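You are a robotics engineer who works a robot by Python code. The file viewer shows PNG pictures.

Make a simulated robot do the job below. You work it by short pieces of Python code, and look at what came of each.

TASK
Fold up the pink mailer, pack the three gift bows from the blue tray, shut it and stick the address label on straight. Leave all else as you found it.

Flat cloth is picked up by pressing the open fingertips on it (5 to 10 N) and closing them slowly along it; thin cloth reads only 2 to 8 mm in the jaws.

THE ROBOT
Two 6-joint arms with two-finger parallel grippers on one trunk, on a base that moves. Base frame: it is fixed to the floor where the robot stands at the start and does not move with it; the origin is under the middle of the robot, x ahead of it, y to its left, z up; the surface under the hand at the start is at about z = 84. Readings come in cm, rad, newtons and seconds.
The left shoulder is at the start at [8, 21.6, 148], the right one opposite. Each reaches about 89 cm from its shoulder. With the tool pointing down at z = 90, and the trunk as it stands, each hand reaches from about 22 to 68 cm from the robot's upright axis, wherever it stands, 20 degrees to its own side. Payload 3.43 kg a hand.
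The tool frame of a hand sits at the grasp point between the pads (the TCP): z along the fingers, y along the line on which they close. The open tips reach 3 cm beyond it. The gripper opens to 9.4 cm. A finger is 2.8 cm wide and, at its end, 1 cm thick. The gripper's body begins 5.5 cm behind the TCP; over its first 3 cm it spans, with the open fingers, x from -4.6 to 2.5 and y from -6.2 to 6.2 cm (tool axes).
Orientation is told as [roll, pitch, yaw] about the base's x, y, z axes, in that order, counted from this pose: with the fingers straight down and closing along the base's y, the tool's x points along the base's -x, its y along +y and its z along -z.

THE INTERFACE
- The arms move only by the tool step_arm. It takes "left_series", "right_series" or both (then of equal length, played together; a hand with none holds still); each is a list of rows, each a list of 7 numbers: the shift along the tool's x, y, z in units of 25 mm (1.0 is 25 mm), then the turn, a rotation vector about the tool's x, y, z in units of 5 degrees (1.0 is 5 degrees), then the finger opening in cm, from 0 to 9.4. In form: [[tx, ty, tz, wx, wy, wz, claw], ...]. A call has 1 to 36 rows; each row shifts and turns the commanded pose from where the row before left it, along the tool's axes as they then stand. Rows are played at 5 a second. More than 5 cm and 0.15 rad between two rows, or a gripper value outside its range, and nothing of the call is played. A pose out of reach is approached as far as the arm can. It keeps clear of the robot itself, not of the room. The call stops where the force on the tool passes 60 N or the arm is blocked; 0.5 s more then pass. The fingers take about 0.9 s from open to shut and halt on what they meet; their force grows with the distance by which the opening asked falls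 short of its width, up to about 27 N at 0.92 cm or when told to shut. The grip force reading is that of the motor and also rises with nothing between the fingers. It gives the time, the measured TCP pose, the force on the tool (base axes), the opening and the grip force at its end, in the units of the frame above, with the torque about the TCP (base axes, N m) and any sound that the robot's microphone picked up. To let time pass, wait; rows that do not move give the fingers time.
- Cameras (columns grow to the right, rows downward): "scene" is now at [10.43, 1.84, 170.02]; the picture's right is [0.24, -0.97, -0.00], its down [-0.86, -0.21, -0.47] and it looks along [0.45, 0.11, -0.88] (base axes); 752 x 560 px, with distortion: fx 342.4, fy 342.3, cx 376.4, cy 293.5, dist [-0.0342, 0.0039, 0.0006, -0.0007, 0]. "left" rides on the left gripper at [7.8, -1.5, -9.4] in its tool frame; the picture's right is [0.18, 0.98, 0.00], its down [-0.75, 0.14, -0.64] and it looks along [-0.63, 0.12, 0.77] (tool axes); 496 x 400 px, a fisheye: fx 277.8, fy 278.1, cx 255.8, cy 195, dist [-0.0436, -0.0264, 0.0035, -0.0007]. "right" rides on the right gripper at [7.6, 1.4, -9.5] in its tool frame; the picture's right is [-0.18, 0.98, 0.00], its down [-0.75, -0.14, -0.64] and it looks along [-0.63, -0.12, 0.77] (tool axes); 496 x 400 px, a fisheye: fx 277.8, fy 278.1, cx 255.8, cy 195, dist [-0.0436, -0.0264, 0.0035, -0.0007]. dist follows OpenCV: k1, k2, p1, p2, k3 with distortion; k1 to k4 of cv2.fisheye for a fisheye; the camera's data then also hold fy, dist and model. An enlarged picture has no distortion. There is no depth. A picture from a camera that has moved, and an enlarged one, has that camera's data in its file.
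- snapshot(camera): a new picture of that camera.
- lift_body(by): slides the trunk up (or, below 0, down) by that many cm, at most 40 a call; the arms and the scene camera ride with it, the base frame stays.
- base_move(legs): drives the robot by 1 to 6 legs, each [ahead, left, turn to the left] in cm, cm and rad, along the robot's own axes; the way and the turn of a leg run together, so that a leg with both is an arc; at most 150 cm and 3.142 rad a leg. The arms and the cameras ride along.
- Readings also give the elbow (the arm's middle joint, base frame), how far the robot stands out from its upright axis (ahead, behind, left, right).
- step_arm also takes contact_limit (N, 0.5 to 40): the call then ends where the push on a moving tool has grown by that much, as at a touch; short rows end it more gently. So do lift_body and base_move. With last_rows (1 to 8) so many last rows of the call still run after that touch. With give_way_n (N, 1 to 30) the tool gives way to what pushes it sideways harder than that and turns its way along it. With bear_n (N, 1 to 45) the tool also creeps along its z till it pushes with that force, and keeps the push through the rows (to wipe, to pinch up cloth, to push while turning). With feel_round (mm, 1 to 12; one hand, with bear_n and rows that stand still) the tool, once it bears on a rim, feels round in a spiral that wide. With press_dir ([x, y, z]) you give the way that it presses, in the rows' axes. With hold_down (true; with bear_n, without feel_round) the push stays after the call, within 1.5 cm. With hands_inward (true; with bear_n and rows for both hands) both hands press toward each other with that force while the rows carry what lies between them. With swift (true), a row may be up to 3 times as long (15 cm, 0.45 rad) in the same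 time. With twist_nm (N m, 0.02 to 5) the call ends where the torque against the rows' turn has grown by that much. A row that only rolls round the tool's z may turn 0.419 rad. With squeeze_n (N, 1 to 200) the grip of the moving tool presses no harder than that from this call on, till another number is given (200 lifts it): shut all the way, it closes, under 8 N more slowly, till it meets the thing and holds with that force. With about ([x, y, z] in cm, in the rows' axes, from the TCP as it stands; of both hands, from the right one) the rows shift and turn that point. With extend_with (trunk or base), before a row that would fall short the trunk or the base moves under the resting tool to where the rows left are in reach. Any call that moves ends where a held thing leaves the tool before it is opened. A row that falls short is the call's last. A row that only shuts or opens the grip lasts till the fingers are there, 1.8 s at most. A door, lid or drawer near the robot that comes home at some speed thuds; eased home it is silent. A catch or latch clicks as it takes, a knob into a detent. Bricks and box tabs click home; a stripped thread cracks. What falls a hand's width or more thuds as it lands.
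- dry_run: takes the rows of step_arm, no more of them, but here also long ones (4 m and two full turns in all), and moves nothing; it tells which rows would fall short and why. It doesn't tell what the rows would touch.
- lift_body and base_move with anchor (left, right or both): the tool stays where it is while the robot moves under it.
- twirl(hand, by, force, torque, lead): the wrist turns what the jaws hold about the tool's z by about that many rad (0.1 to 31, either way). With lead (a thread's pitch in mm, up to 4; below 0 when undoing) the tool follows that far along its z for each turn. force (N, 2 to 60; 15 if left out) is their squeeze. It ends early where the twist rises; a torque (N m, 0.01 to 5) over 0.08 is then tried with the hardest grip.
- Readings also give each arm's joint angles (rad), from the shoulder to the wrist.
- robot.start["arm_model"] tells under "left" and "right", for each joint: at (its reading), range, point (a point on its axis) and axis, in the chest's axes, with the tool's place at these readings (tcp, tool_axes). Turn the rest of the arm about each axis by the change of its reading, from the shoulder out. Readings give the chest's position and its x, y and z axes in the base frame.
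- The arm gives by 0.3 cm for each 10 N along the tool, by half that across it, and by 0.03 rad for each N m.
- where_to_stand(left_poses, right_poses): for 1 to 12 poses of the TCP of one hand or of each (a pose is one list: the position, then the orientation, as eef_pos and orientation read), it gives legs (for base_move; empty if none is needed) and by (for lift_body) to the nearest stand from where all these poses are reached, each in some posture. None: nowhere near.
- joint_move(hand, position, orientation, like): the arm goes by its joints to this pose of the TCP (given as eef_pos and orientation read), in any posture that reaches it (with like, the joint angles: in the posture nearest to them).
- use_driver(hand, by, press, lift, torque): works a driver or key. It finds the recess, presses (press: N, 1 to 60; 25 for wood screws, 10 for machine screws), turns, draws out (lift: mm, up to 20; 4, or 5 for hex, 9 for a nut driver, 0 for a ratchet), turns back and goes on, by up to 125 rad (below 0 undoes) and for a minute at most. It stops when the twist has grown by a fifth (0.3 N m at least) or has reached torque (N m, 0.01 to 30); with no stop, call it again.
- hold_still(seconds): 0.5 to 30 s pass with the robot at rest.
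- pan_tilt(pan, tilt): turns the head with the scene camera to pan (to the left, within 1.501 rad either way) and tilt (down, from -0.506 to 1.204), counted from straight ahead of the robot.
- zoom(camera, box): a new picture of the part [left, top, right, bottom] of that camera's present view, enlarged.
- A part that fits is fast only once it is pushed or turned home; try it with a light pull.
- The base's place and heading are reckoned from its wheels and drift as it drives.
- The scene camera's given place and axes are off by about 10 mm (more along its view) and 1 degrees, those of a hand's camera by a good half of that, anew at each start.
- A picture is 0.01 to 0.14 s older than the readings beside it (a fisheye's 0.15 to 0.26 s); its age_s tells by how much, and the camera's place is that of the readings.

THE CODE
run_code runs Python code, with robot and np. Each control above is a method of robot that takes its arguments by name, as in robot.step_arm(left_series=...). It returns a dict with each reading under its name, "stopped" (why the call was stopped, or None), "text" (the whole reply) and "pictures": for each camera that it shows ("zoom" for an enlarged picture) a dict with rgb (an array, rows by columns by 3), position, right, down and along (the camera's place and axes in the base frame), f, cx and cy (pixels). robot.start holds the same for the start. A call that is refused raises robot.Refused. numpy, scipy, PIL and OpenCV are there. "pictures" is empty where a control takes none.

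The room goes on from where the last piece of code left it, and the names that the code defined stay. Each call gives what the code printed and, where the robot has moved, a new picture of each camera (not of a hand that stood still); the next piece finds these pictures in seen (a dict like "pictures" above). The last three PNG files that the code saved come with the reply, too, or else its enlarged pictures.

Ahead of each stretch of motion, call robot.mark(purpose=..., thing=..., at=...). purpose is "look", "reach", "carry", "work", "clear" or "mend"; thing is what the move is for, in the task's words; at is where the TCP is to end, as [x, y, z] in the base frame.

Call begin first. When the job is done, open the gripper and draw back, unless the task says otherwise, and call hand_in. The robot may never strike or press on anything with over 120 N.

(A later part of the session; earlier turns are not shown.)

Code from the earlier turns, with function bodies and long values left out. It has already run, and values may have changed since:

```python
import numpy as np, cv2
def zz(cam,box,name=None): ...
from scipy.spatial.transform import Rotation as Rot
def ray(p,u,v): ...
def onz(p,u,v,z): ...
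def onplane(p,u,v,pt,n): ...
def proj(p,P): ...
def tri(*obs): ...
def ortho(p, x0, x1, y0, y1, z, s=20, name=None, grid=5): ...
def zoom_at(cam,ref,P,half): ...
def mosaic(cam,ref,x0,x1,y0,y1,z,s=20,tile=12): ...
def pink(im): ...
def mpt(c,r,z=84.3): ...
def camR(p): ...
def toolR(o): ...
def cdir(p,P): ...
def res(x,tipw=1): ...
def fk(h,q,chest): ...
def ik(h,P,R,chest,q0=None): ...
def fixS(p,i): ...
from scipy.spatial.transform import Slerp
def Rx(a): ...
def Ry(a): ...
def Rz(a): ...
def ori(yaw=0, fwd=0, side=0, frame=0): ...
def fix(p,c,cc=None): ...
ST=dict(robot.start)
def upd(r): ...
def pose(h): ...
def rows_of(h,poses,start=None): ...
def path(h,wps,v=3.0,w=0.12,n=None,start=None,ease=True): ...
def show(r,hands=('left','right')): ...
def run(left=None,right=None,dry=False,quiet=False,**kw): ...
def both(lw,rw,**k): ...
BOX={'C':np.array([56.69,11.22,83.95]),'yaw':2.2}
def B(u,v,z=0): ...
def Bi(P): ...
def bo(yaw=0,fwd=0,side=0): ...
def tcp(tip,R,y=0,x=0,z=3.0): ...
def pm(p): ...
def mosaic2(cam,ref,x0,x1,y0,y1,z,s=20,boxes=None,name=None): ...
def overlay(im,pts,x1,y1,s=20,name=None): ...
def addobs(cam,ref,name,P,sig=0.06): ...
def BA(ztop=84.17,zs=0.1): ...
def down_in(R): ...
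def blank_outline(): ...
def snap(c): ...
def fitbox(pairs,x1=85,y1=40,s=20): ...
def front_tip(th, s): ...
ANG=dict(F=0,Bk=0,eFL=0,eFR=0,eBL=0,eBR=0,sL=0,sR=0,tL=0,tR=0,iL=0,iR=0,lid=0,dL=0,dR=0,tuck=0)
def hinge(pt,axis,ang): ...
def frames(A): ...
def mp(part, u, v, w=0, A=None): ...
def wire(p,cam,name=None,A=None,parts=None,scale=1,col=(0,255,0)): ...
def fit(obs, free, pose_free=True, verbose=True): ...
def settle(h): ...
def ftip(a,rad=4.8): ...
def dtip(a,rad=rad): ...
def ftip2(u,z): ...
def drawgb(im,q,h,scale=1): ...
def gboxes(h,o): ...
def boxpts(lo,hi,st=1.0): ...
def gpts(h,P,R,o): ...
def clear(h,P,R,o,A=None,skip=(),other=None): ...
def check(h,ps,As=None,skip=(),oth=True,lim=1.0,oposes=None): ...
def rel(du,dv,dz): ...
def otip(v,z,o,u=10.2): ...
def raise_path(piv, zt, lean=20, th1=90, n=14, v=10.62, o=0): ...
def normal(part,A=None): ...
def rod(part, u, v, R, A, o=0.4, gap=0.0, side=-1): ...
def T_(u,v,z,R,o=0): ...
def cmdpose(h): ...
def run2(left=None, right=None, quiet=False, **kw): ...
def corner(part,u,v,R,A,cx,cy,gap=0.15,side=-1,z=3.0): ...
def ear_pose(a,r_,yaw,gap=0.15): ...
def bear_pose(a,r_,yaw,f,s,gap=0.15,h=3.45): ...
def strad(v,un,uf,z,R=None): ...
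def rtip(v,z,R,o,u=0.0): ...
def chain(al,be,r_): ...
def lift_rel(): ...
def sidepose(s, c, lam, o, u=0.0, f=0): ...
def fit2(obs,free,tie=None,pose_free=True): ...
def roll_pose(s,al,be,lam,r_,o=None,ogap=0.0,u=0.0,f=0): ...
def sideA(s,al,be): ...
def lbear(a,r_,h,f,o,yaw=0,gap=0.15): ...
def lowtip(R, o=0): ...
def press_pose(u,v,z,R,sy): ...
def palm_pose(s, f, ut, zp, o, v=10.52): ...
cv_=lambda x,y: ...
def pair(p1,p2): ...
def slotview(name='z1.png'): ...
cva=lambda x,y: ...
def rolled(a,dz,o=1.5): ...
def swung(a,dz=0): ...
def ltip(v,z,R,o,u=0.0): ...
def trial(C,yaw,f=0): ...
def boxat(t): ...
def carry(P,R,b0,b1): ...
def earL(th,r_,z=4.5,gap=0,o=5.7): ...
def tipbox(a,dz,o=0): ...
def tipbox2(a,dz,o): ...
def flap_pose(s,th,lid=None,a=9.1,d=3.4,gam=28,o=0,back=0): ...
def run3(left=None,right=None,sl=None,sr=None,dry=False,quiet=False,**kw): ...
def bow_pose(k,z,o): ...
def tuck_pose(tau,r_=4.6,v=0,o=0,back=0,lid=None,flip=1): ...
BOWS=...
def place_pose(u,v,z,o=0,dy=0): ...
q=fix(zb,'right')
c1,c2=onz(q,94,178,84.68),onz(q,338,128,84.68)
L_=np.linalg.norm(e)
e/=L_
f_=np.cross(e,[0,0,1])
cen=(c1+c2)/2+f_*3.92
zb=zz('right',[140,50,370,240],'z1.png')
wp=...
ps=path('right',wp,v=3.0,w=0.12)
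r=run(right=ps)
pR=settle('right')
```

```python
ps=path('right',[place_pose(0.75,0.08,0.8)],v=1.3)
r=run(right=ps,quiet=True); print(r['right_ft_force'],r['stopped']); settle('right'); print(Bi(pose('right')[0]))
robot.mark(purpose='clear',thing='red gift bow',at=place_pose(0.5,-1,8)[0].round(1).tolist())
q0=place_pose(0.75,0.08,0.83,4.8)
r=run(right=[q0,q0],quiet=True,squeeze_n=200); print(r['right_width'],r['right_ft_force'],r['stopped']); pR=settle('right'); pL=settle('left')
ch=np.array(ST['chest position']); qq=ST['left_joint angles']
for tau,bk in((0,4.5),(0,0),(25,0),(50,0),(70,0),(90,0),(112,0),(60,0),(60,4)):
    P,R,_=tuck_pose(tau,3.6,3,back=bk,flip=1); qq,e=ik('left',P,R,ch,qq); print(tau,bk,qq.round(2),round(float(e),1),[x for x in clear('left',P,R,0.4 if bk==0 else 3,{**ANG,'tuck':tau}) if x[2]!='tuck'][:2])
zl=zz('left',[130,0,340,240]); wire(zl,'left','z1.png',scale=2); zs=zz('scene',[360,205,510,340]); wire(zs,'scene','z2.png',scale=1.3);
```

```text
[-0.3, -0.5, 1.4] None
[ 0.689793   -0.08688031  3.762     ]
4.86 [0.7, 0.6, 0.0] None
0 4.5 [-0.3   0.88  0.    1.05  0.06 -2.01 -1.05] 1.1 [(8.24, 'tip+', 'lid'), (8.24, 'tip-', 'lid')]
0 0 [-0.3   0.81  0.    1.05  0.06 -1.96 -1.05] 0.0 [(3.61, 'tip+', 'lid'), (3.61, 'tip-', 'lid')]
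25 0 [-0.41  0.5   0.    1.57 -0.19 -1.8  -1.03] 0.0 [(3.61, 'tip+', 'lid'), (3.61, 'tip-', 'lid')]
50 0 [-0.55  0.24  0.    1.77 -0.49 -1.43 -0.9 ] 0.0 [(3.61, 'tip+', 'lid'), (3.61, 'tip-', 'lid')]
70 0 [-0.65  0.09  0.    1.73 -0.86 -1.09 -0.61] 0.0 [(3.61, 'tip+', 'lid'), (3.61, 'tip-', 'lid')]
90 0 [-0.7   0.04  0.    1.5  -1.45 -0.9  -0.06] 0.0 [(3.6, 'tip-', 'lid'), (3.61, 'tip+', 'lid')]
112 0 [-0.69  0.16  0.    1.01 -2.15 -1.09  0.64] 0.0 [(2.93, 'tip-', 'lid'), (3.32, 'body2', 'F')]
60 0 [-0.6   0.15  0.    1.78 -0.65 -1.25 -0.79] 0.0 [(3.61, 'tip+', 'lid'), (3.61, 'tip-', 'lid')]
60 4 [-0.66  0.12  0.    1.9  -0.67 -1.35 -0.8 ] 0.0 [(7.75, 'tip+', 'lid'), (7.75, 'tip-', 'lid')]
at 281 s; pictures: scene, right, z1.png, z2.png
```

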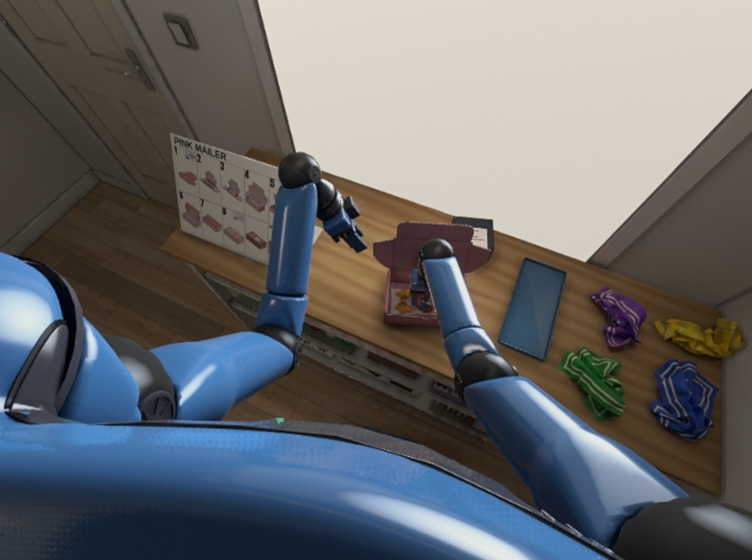

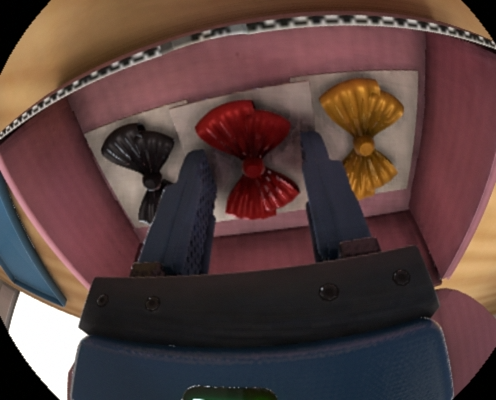

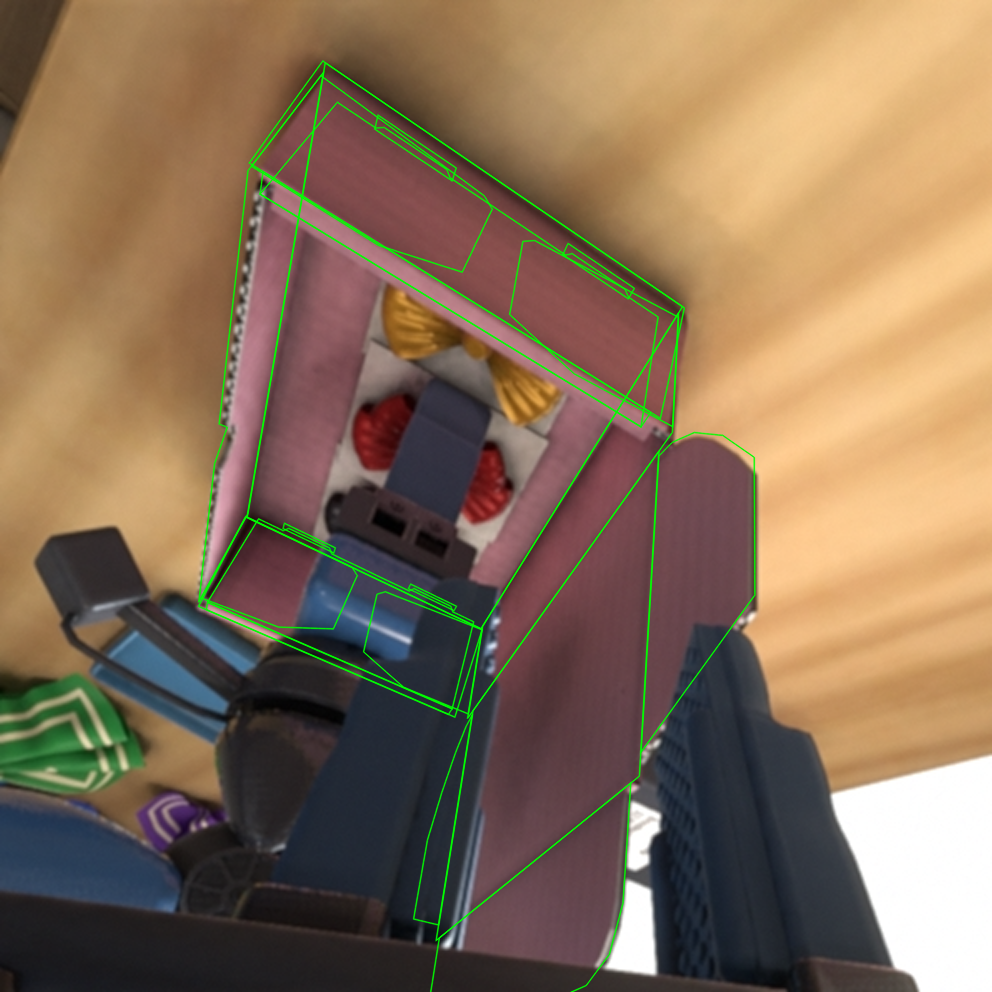

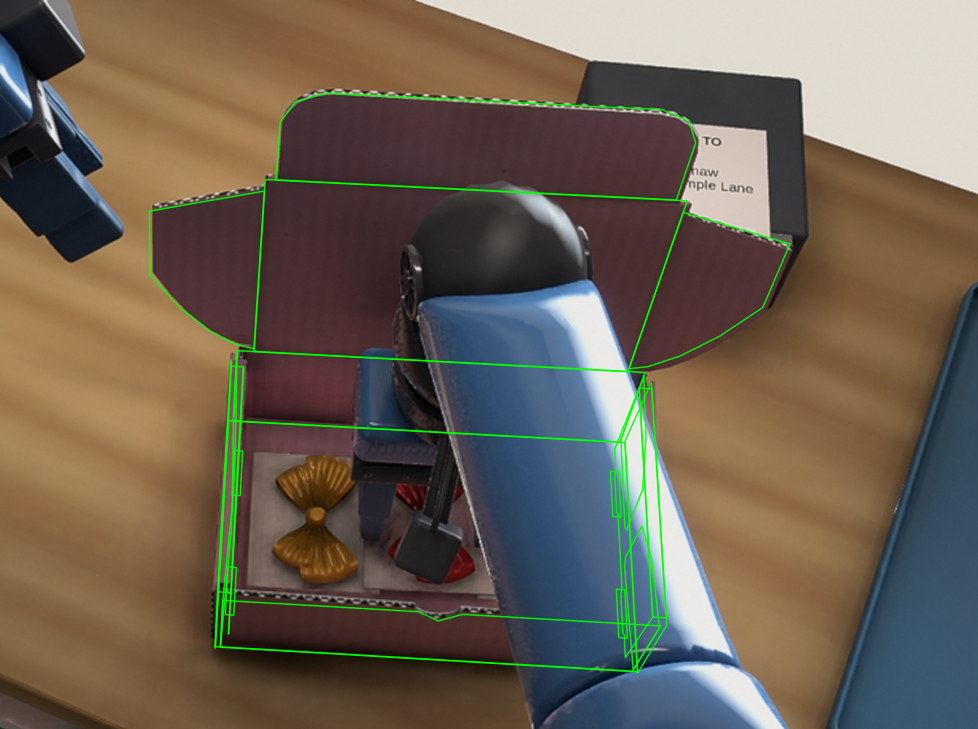

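```python
ANG.update(F=91.5,Bk=83.7,lid=0)
wr=[place_pose(0.6,-0.3,4.0,4.8),place_pose(0.2,-3.5,8.8,4.4),T_(0.6,-12,13,bo(35,3,8),3.6),T_(3.5,-17,18,bo(72,0,22),3.2),flap_pose(-1,0,o=3.2,back=4.0),flap_pose(-1,0,o=3.0)]
pr=path('right',wr,v=2.6,w=0.12); n=len(pr)
wl=[tuck_pose(14,3.6,14.5,o=3.6,back=1.2),tuck_pose(8,3.6,9.5,o=3.6,back=0.6),tuck_pose(5,3.6,4.5,o=3.2)]
PL,RL=pose('left'); k=6
pl=[(PL,RL,3.0)]*k+path('left',wl,n=n-k); print(n)
check('left',pl,lim=0.9,oposes=pr); check('right',pr,lim=0.9,oposes=pl)
qq=ST['left_joint angles']; qr=ST['right_joint angles']; ch=np.array(ST['chest position'])
for a_,b_ in list(zip(pl,pr))[::3]+[(pl[-1],pr[-1])]:
    qq,e=ik('left',a_[0],a_[1],ch,qq); qr,e2=ik('right',b_[0],b_[1],ch,qr); print(qq[[3,5]].round(2),round(float(e),1),qr[[3,5]].round(2),round(float(e2),1))
run(left=pl,right=pr,dry=True);
```

```text
24
checked 24
checked 24
[ 1.82 -2.01] 0.1 [ 0.95 -1.44] 0.0
[ 1.82 -2.01] 0.1 [ 1.21 -1.64] 0.0
[ 1.82 -2.01] 0.2 [ 1.39 -1.75] 0.0
[ 1.79 -2.01] 0.9 [ 1.45 -1.79] 0.0
[ 1.74 -2.01] 1.0 [ 1.45 -1.85] 0.0
[ 1.67 -2.01] 0.5 [ 1.37 -1.91] 0.0
[ 1.48 -2.01] 0.5 [ 1.09 -1.9 ] 0.0
[ 1.29 -1.99] 0.0 [ 0.62 -1.73] 0.0
[ 1.24 -1.97] 0.0 [ 0.58 -1.68] 0.0
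left hand would fall short: row 8, 11 (row 8: joint 5 at its end (1 is at the shoulder); short by 0.4 cm and 0.035 rad; another posture of the arm reaches the last pose; with extend_with the robot looks for a place from which the rows are in reach)
at 281 s; pictures: scene
```

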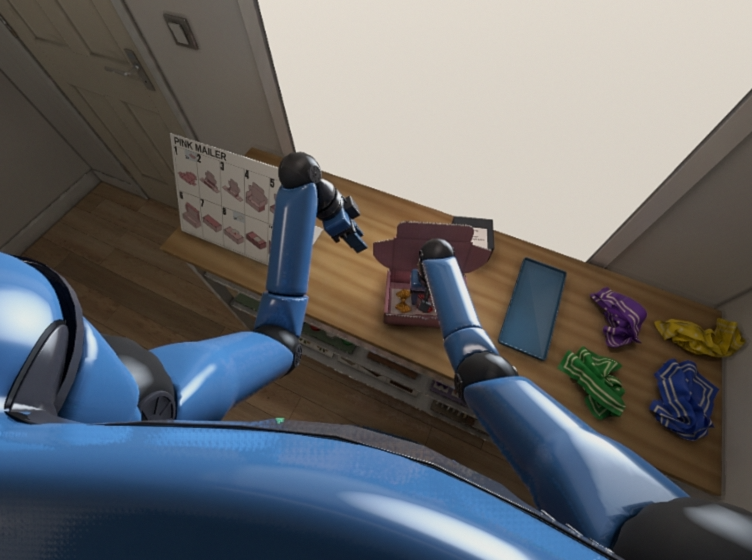

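```python
def sh(q,du=0,dv=0,dz=0): return (q[0]+Rz(BOX['yaw'])@np.array([du,dv,dz]),q[1],q[2])
wl=[sh(tuck_pose(26,3.6,15.5,o=4.6),0,0,-0.3),sh(tuck_pose(19,3.6,10.5,o=4.6),1.0),sh(tuck_pose(11,3.6,4.5,o=4.0),0.2)]
pl=[(PL,RL,3.0)]*k+path('left',wl,n=n-k)
check('left',pl,lim=0.9,oposes=pr)
qq=ST['left_joint angles']; out=[]
for a_ in pl[6::2]+[pl[-1]]:
    qq,e=ik('left',a_[0],a_[1],ch,qq); out.append((round(float(qq[5]),2),round(float(e),1)))
print(out)
rr=robot.dry_run(left_series=rows_of('left',pl),right_series=rows_of('right',pr)); print(rr['text'])
if 'every row' in rr['text'] and max(e for _,e in out)<0.2:
    robot.mark(purpose='reach',thing='lid flaps of the pink mailer',at=pr[-1][0].round(1).tolist())
    r=run(left=pl,right=pr)
    pR=settle('right'); pL=settle('left'); print(pose('right')[0]-pr[-1][0],pose('left')[0]-pl[-1][0])
    wire(pR,'right','z1.png',scale=2); wire(pL,'left','z2.png',scale=2);
```

```text
checked 24
[(-2.01, 0.1), (-2.0, 0.0), (-1.97, 0.0), (-1.93, 0.0), (-1.88, 0.0), (-1.85, 0.0), (-1.89, 0.0), (-1.92, 0.0), (-1.94, 0.0), (-1.94, 0.0)]
every row is in reach
stopped: None | clock 286.4 | chest z 146.96
left [61.69, 4.58, 109.62] [  4.5   0.2 -78.8] F [-0.2, 0.1, 0.2] T [0.01, -0.01, -0.02] w 4.13 g 0.1
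right [65.68, -14.37, 101.84] [  6.8 -28.   98.3] F [-1.0, -1.0, 0.4] T [-0.02, -0.01, -0.02] w 3.04 g 0.1
  > left joints allow a turn about the tool's z of: [1.92, -4.014]
  > right joints allow a turn about the tool's z of: [4.712, -1.222]
  > stops so far: 1, the hardest at 72 N
[ 0.0573035  -0.4107718  -0.08584501] [ 0.04959447  0.04459438 -0.02537397]
at 286 s; pictures: scene, right, left, z1.png, z2.png
```

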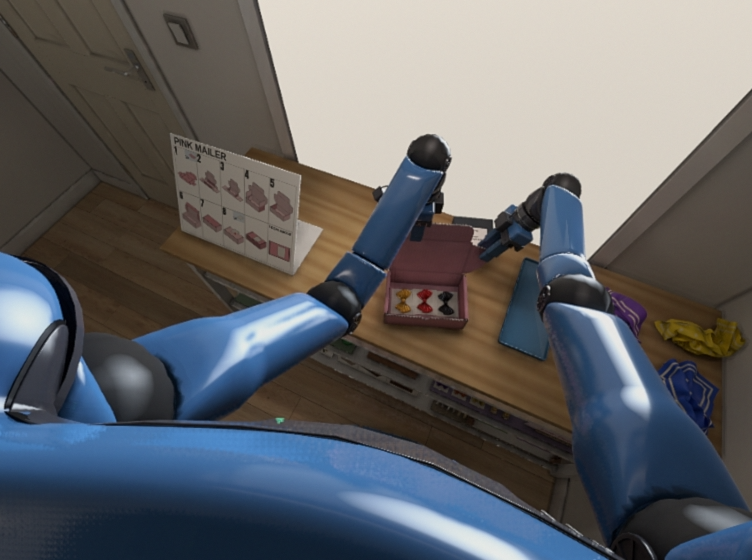

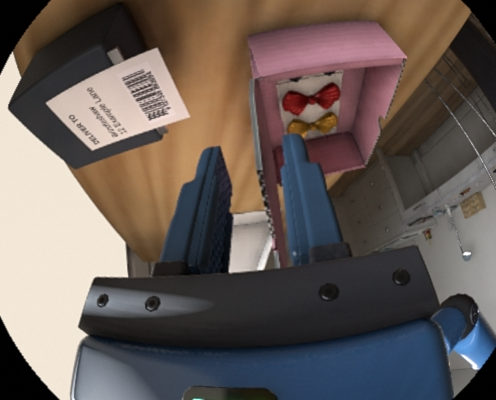

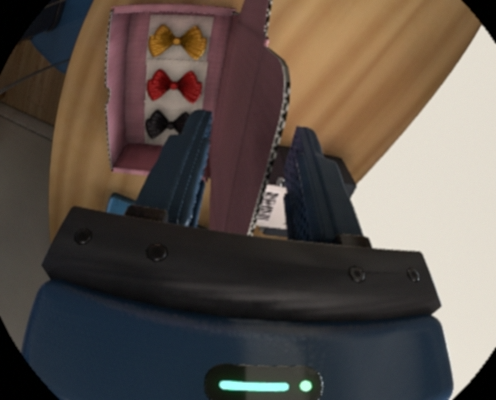

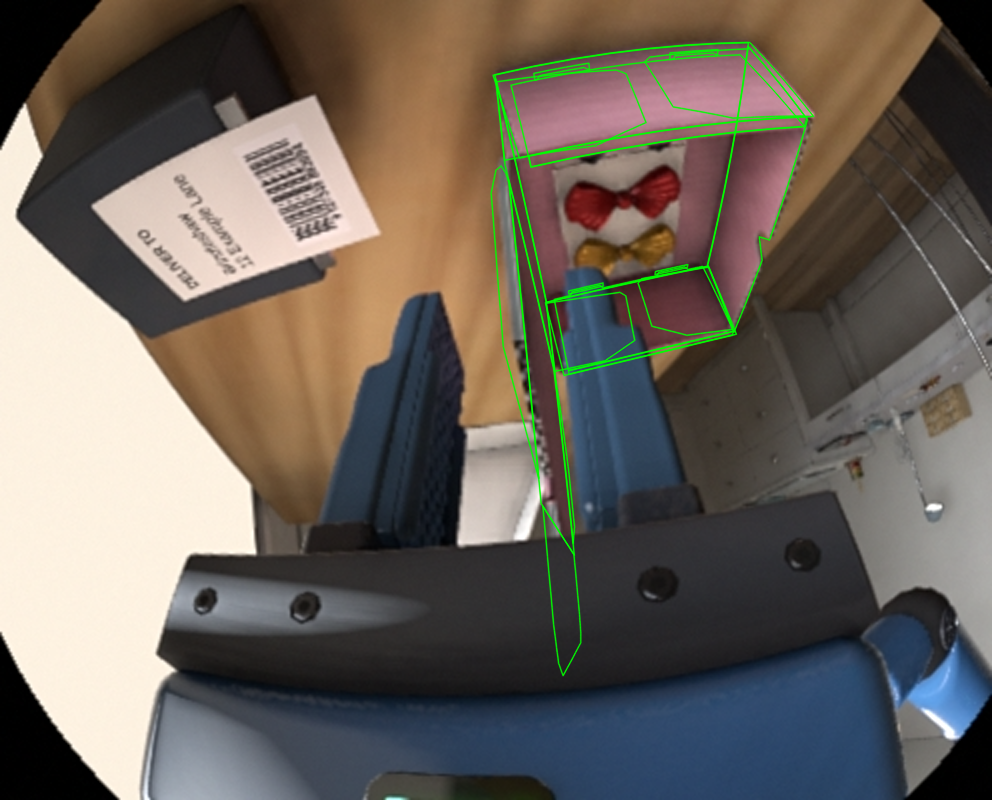

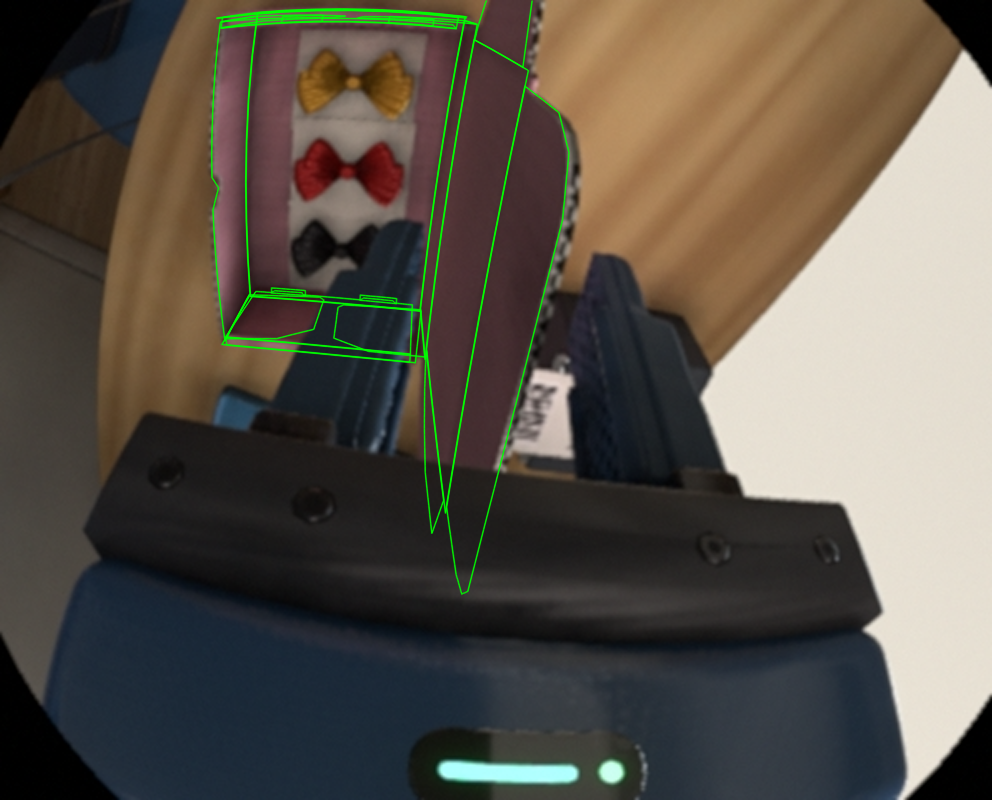

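```python
zLab1=zz('right',[0,0,200,190],'z1.png')
qr=sh(flap_pose(-1,0,o=0),-0.15,0.0,0); ql=sh(tuck_pose(11,3.6,4.5,o=0),0.05)
robot.mark(purpose='work',thing='tuck flap of the pink mailer',at=tuck_pose(112,3.6,4.5)[0].round(1).tolist())
pr=[(qr[0],qr[1],2.2)]+[(qr[0],qr[1],0)]*3; pl=[(ql[0],ql[1],3.2),(ql[0],ql[1],2.2),(ql[0],ql[1],1.2),(ql[0],ql[1],0)]
r=run(left=pl,right=pr)
pR=settle('right'); pL=settle('left'); ANG['tuck']=11
zr=zz('right',[170,90,370,280]); wire(zr,'right','z2.png',scale=2,parts=['lid','dR']); zl=zz('left',[150,40,370,250]); wire(zl,'left','z3.png',scale=2,parts=['lid','tuck']);
```

```text
stopped: None | clock 288.2 | chest z 146.96
left [61.34, 4.5, 109.71] [  4.4  -0.2 -78.6] F [1.3, 0.9, 0.6] T [-0.01, 0.11, 0.07] w 0.18 g 26.4
right [65.45, -13.91, 101.92] [  7.1 -27.7  97.7] F [-1.2, 0.2, 1.5] T [0.01, -0.13, 0.03] w 0.18 g 26.8
  > left joints allow a turn about the tool's z of: [1.92, -4.014]
  > right joints allow a turn about the tool's z of: [4.712, -1.222]
  > stops so far: 1, the hardest at 72 N
at 288 s; pictures: scene, right, left, z1.png, z2.png, z3.png
```

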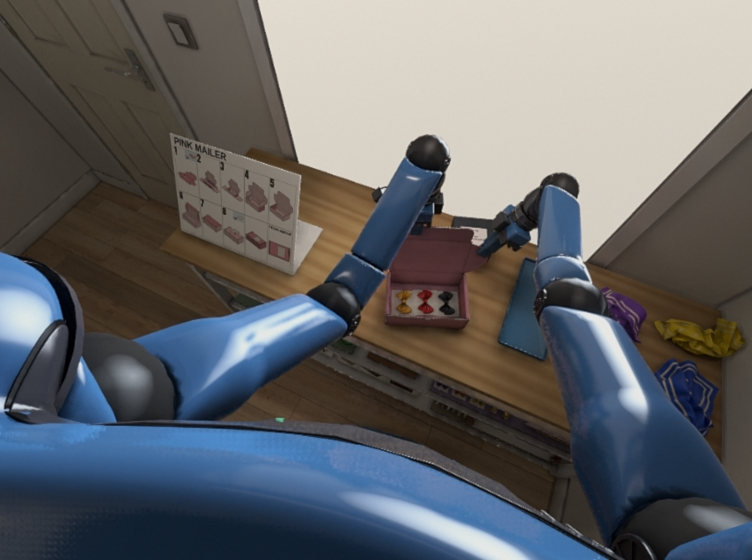

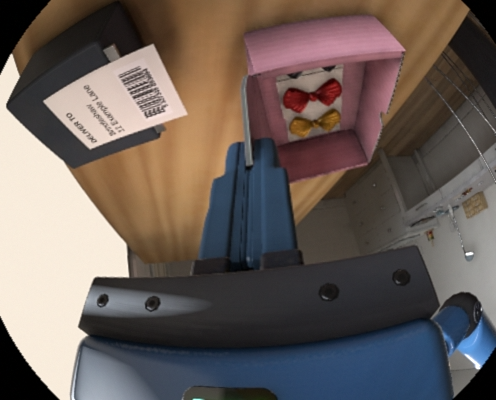

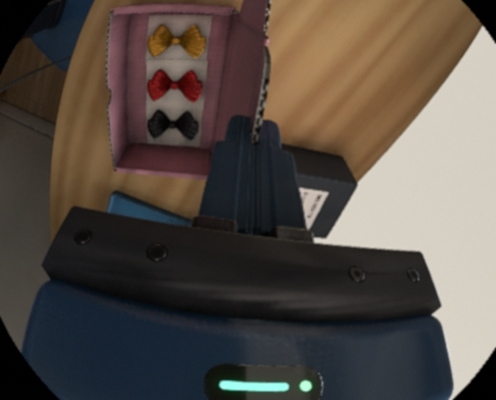

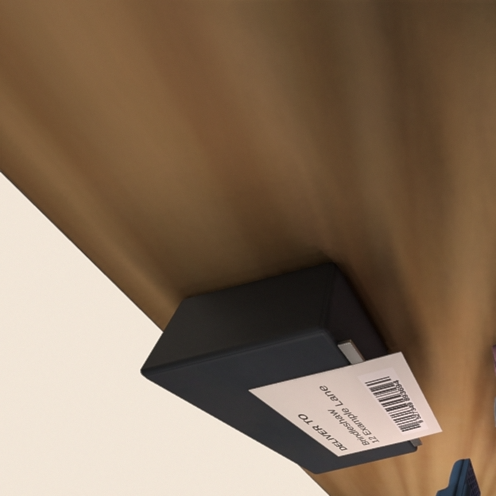

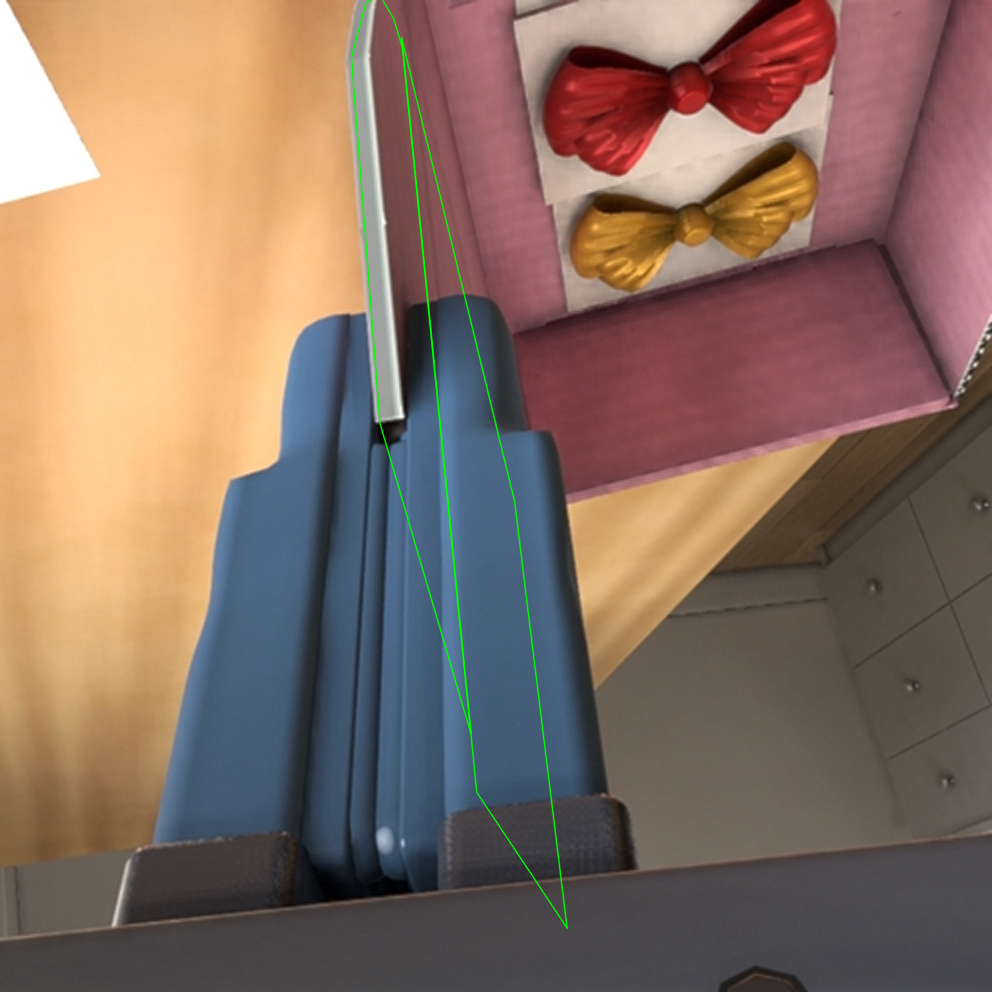

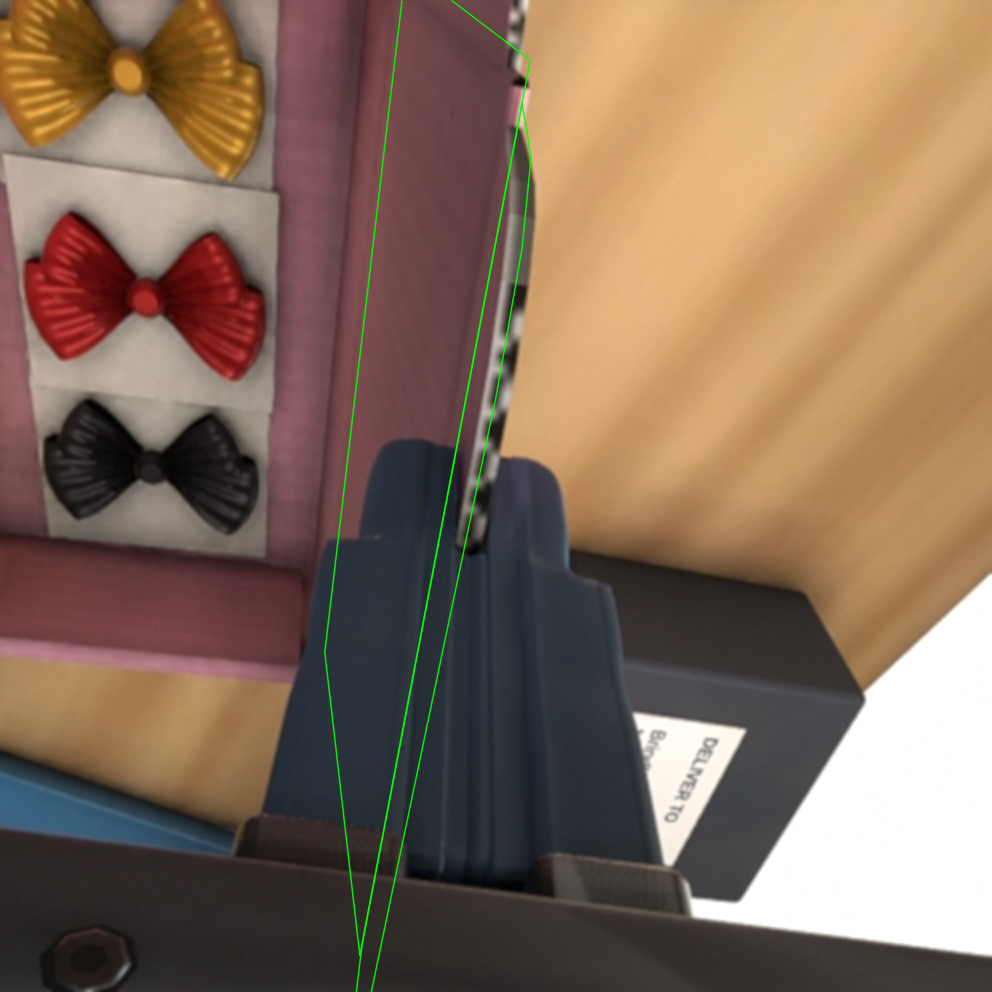

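```python
wp=[tuck_pose(t,3.6,4.5) for t in(20,35,50,65,80,95,110)]
ps=path('left',wp,v=1.0,w=0.11); print(len(ps))
check('left',[(a_,b_,.3) for a_,b_,c_ in ps],skip=('tuck',),lim=2.0)
rr=robot.dry_run(left_series=rows_of('left',ps)); print(rr['text'])
if 'every row' in rr['text']:
    r=run(left=ps,contact_limit=16)
    pR=settle('right'); pL=settle('left'); ANG['tuck']=110
    wire(pR,'right','z1.png',scale=2); wire(pL,'left','z2.png',scale=2);
```

```text
20
checked 20
every row is in reach
stopped: None | clock 293.6 | chest z 147.01
left [55.75, 3.36, 101.77] [ 1.039e+02  1.000e-01 -7.900e+01] F [1.1, -2.3, 5.6] T [0.03, -0.14, 0.05] w 0.18 g 27.4
right [65.41, -13.8, 102.06] [  7.  -27.8  97.8] F [-1.0, 3.0, 0.8] T [0.03, -0.16, 0.04] w 0.18 g 26.8
  > left joints allow a turn about the tool's z of: [3.491, -2.269]
  > stops so far: 1, the hardest at 72 N
at 294 s; pictures: scene, left, z1.png, z2.png
```

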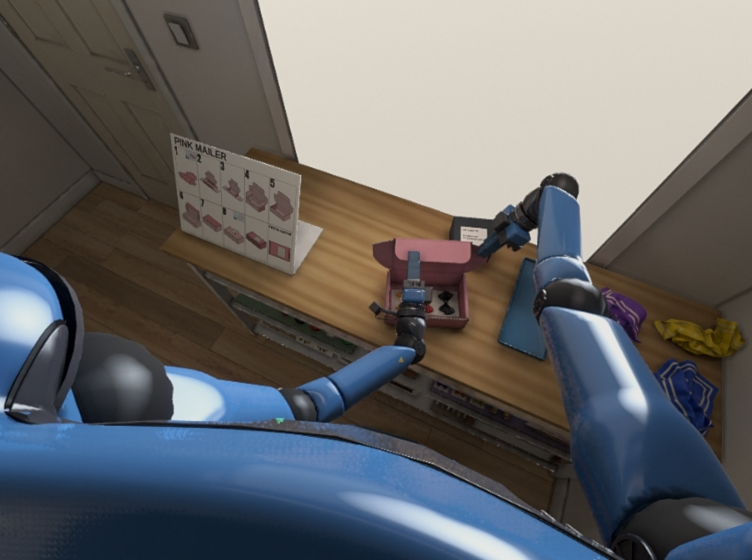

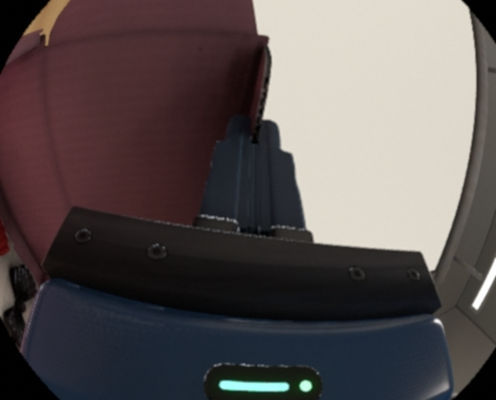

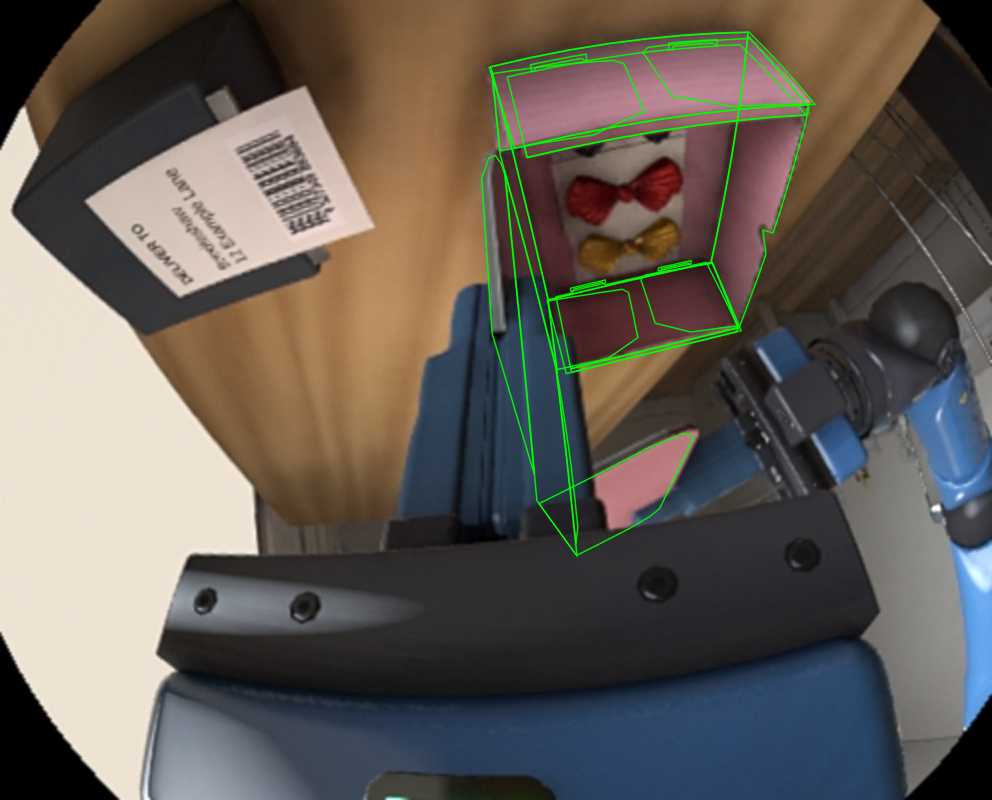

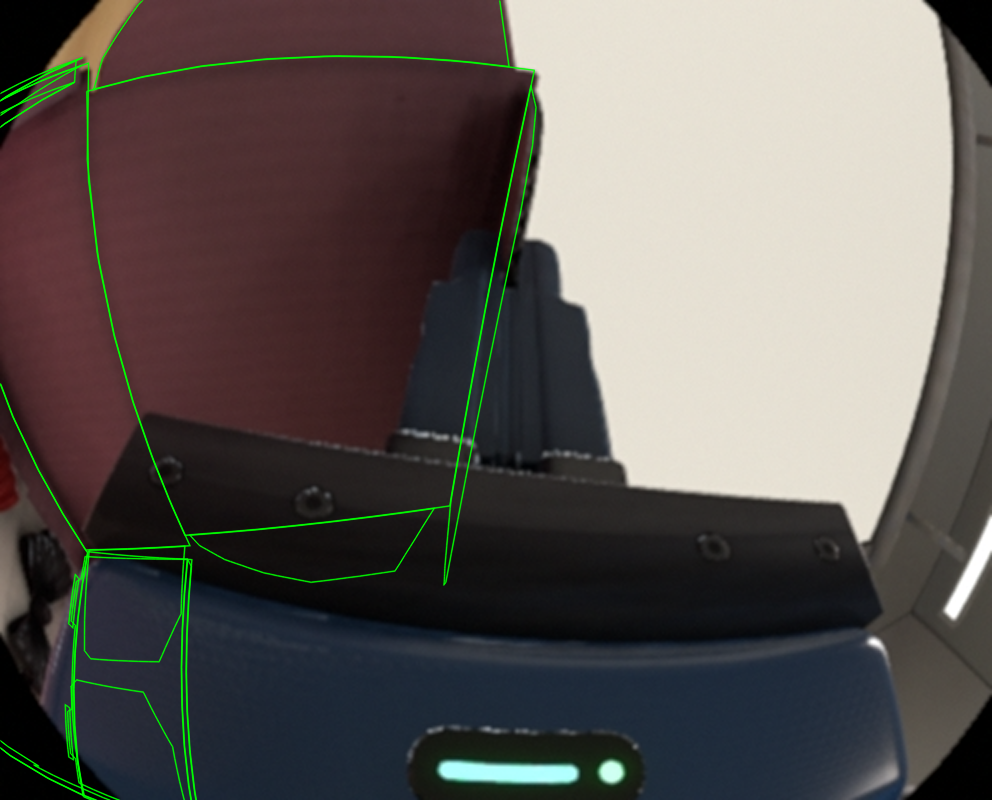

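```python
ANG['tuck']=57
w1=[tuck_pose(t,3.6,4.5) for t in(95,80)]+[tuck_pose(66,3.7,4.5,o=1.2),tuck_pose(60,4.2,5.5,o=3.0),tuck_pose(54,5.0,10,o=3.2)]
fp=flap_pose(1,0,o=3.2,back=3.6); tp=tuck_pose(40,5.5,14,o=3.2)
Rm=Slerp([0,1],Rot.from_matrix([tp[1],fp[1]]))(0.45).as_matrix()
w1+=[(tcp(B(6.4,14.6,21.3),Rm),Rm,3.2),fp,flap_pose(1,0,o=3.0)]
ps=path('left',w1,v=2.2,w=0.125); print(len(ps))
check('left',ps[8:],lim=0.7)
qq=ST['left_joint angles']; out=[]
for a_ in ps[::2]+[ps[-1]]:
    qq,e=ik('left',a_[0],a_[1],ch,qq); out.append((round(float(qq[5]),2),round(float(e),1)))
print(out)
rr=robot.dry_run(left_series=rows_of('left',ps)); print(rr['text'])
if 'every row' in rr['text'] and max(e for _,e in out)<0.2:
    robot.mark(purpose='reach',thing='left dust flap of the pink mailer',at=ps[-1][0].round(1).tolist())
    r=run2(left=ps)
    pR=settle('right'); pL=settle('left'); print(pose('left')[0]-ps[-1][0])
    wire(pR,'right','z1.png',scale=2); wire(pL,'left','z2.png',scale=2); zs=zz('scene',[350,195,520,340]); wire(zs,'scene','z3.png',scale=1.3)
```

```text
25
0 [(0.53, 'tip+', 'tuck')]
checked 17
[(-1.01, 0.0), (-0.9, 0.0), (-0.88, 0.0), (-0.99, 0.0), (-1.19, 0.0), (-1.32, 0.0), (-1.44, 0.0), (-1.62, 0.0), (-1.77, 0.0), (-1.86, 0.0), (-1.88, 0.0), (-1.84, 0.0), (-1.79, 0.0), (-1.79, 0.0)]
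every row is in reach
stopped: None | clock 299.1 | chest z 147.08
left [60.02, 14.5, 102.01] [ -7.3 -27.7 -74.9] F [0.3, -0.6, -0.8] T [-0.02, 0.01, 0.0] w 3.01 g 0.0
right [65.54, -13.99, 102.06] [  7.3 -27.7  97.5] F [-0.1, -0.4, 0.3] T [0.07, -0.02, -0.03] w 0.18 g 27.1
  > left joints allow a turn about the tool's z of: [1.571, -4.189]
  > stops so far: 1, the hardest at 72 N
[0.23297643 0.0368874  0.05515499]
at 299 s; pictures: scene, left, z1.png, z2.png, z3.png
```

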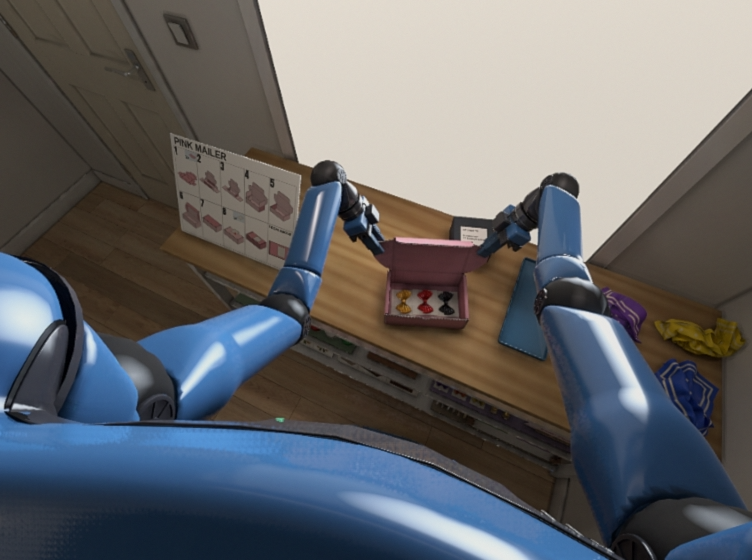

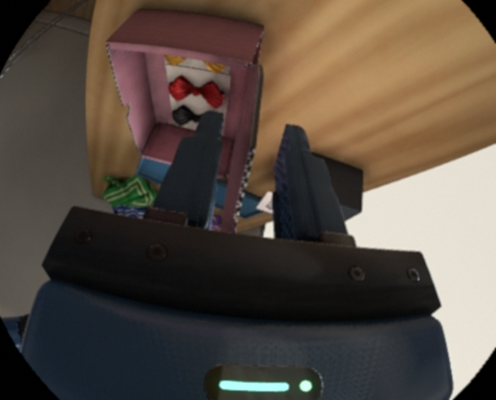

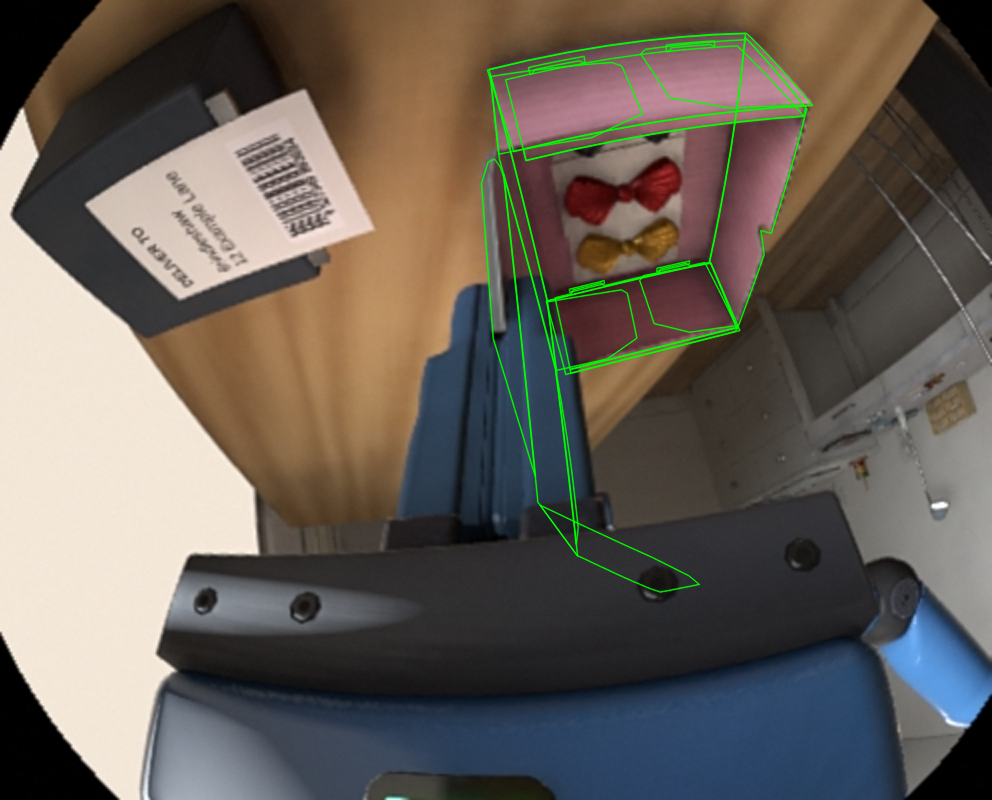

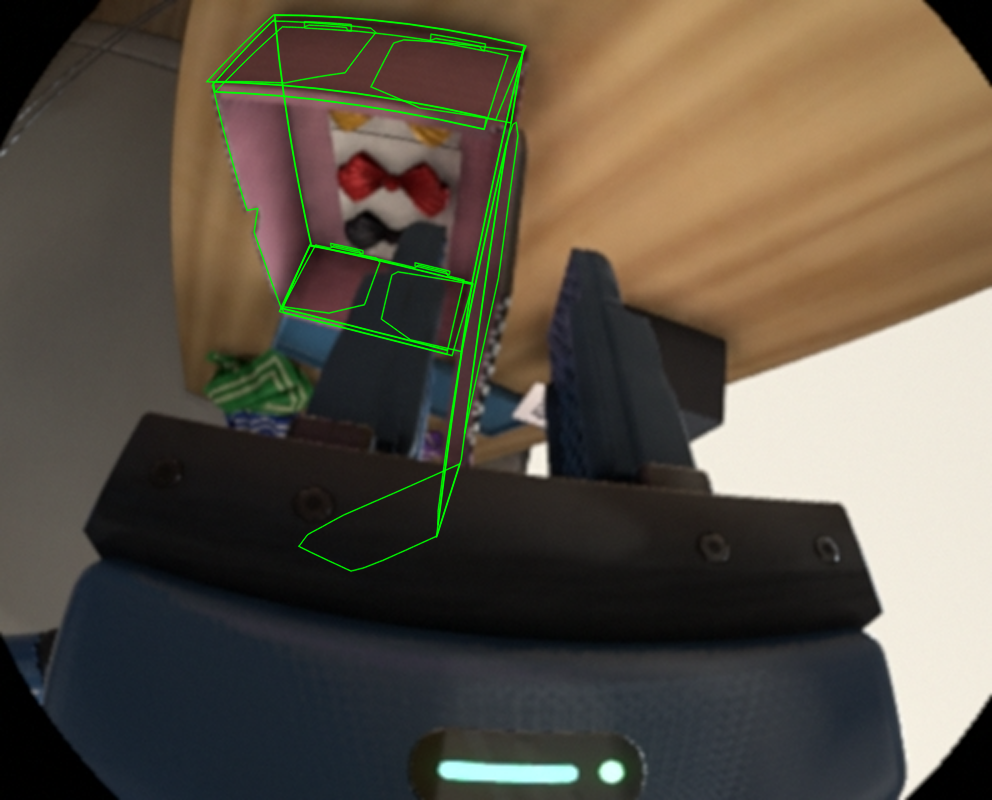

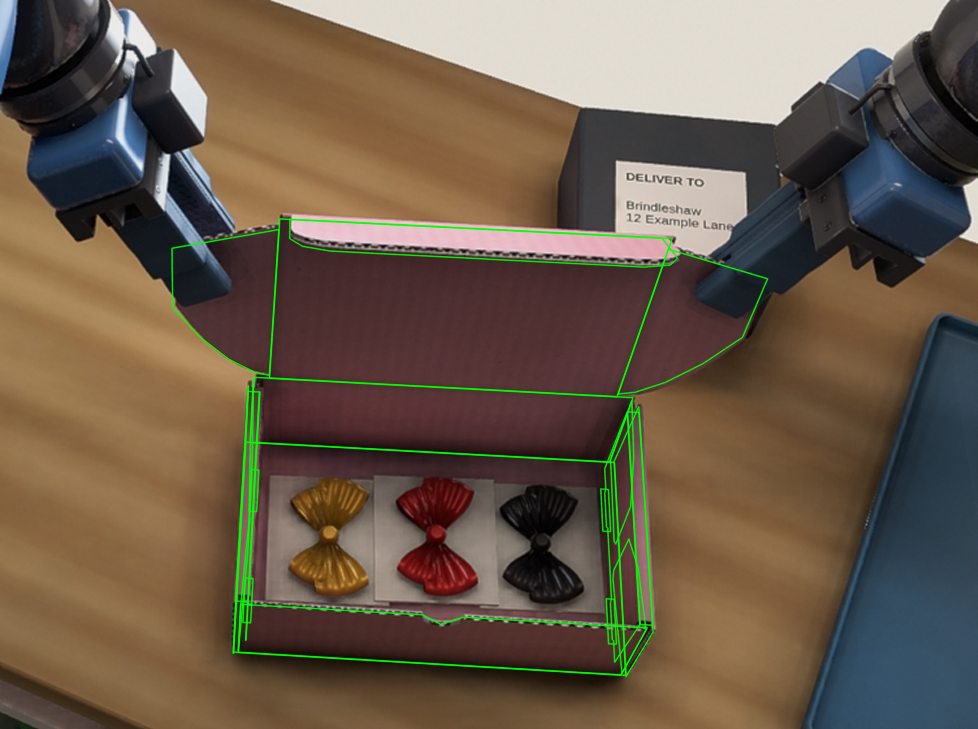

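```python
ANG['tuck']=54; BOX['yaw']=10.7
P,R=pose('left'); robot.mark(purpose='work',thing='dust flaps of the pink mailer',at=flap_pose(1,94)[0].round(1).tolist())
r=run(left=[(P,R,0)],quiet=True); print(r['left_width'],r['left_ft_force'],r['right_ft_force']); settle('left'); settle('right')
def part_T(part,A):
    T=frames({**ANG,**A})[part]; Rb=Rz(BOX['yaw']); M=np.eye(4); M[:3,:3]=Rb@T[:3,:3]; M[:3,3]=Rb@T[:3,3]+BOX['C']; return M
def ride(P,R,part,A0,A1,o=0):
    M=part_T(part,A1)@np.linalg.inv(part_T(part,A0)); return (M[:3,:3]@P+M[:3,3],M[:3,:3]@R,o)
GL,GR=pose('left'),pose('right'); A00={'dL':0,'dR':0,'lid':0}
N=17; s_=np.arange(1,N+1)/N; e=0.15; s_=np.where(s_<e,s_*s_/(2*e),np.where(s_>1-e,1-e-(1-s_)**2/(2*e),s_-e/2))/(1-e)
As=[{'dL':94*t,'dR':94*t,'lid':0} for t in s_]
pl=[ride(*GL,'dL',A00,A) for A in As]; pr=[ride(*GR,'dR',A00,A) for A in As]
check('left',[(a_,b_,.3) for a_,b_,c_ in pl],As=As,skip=('dL',),lim=1.5,oposes=pr); check('right',[(a_,b_,.3) for a_,b_,c_ in pr],As=As,skip=('dR',),lim=1.5,oposes=pl)
rr=robot.dry_run(left_series=rows_of('left',pl),right_series=rows_of('right',pr)); print(rr['text'])
```

```text
0.18 [0.4, 0.2, -0.6] [1.2, 1.1, 0.0]
13 [(1.39, 'fin-', 'tuck')]
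14 [(1.15, 'fin-', 'tuck')]
15 [(0.98, 'fin-', 'tuck')]
16 [(0.91, 'fin-', 'tuck')]
checked 17
12 [(1.47, 'fin+', 'tuck')]
13 [(1.25, 'fin+', 'tuck')]
14 [(1.01, 'fin+', 'tuck'), (1.49, 'body', 'tuck')]
15 [(0.84, 'fin+', 'tuck'), (1.37, 'body', 'tuck')]
16 [(0.77, 'fin+', 'tuck'), (1.32, 'body', 'tuck'), (1.47, 'fin-', 'tuck')]
checked 17
every row is in reach
at 300 s; pictures: scene, left
```

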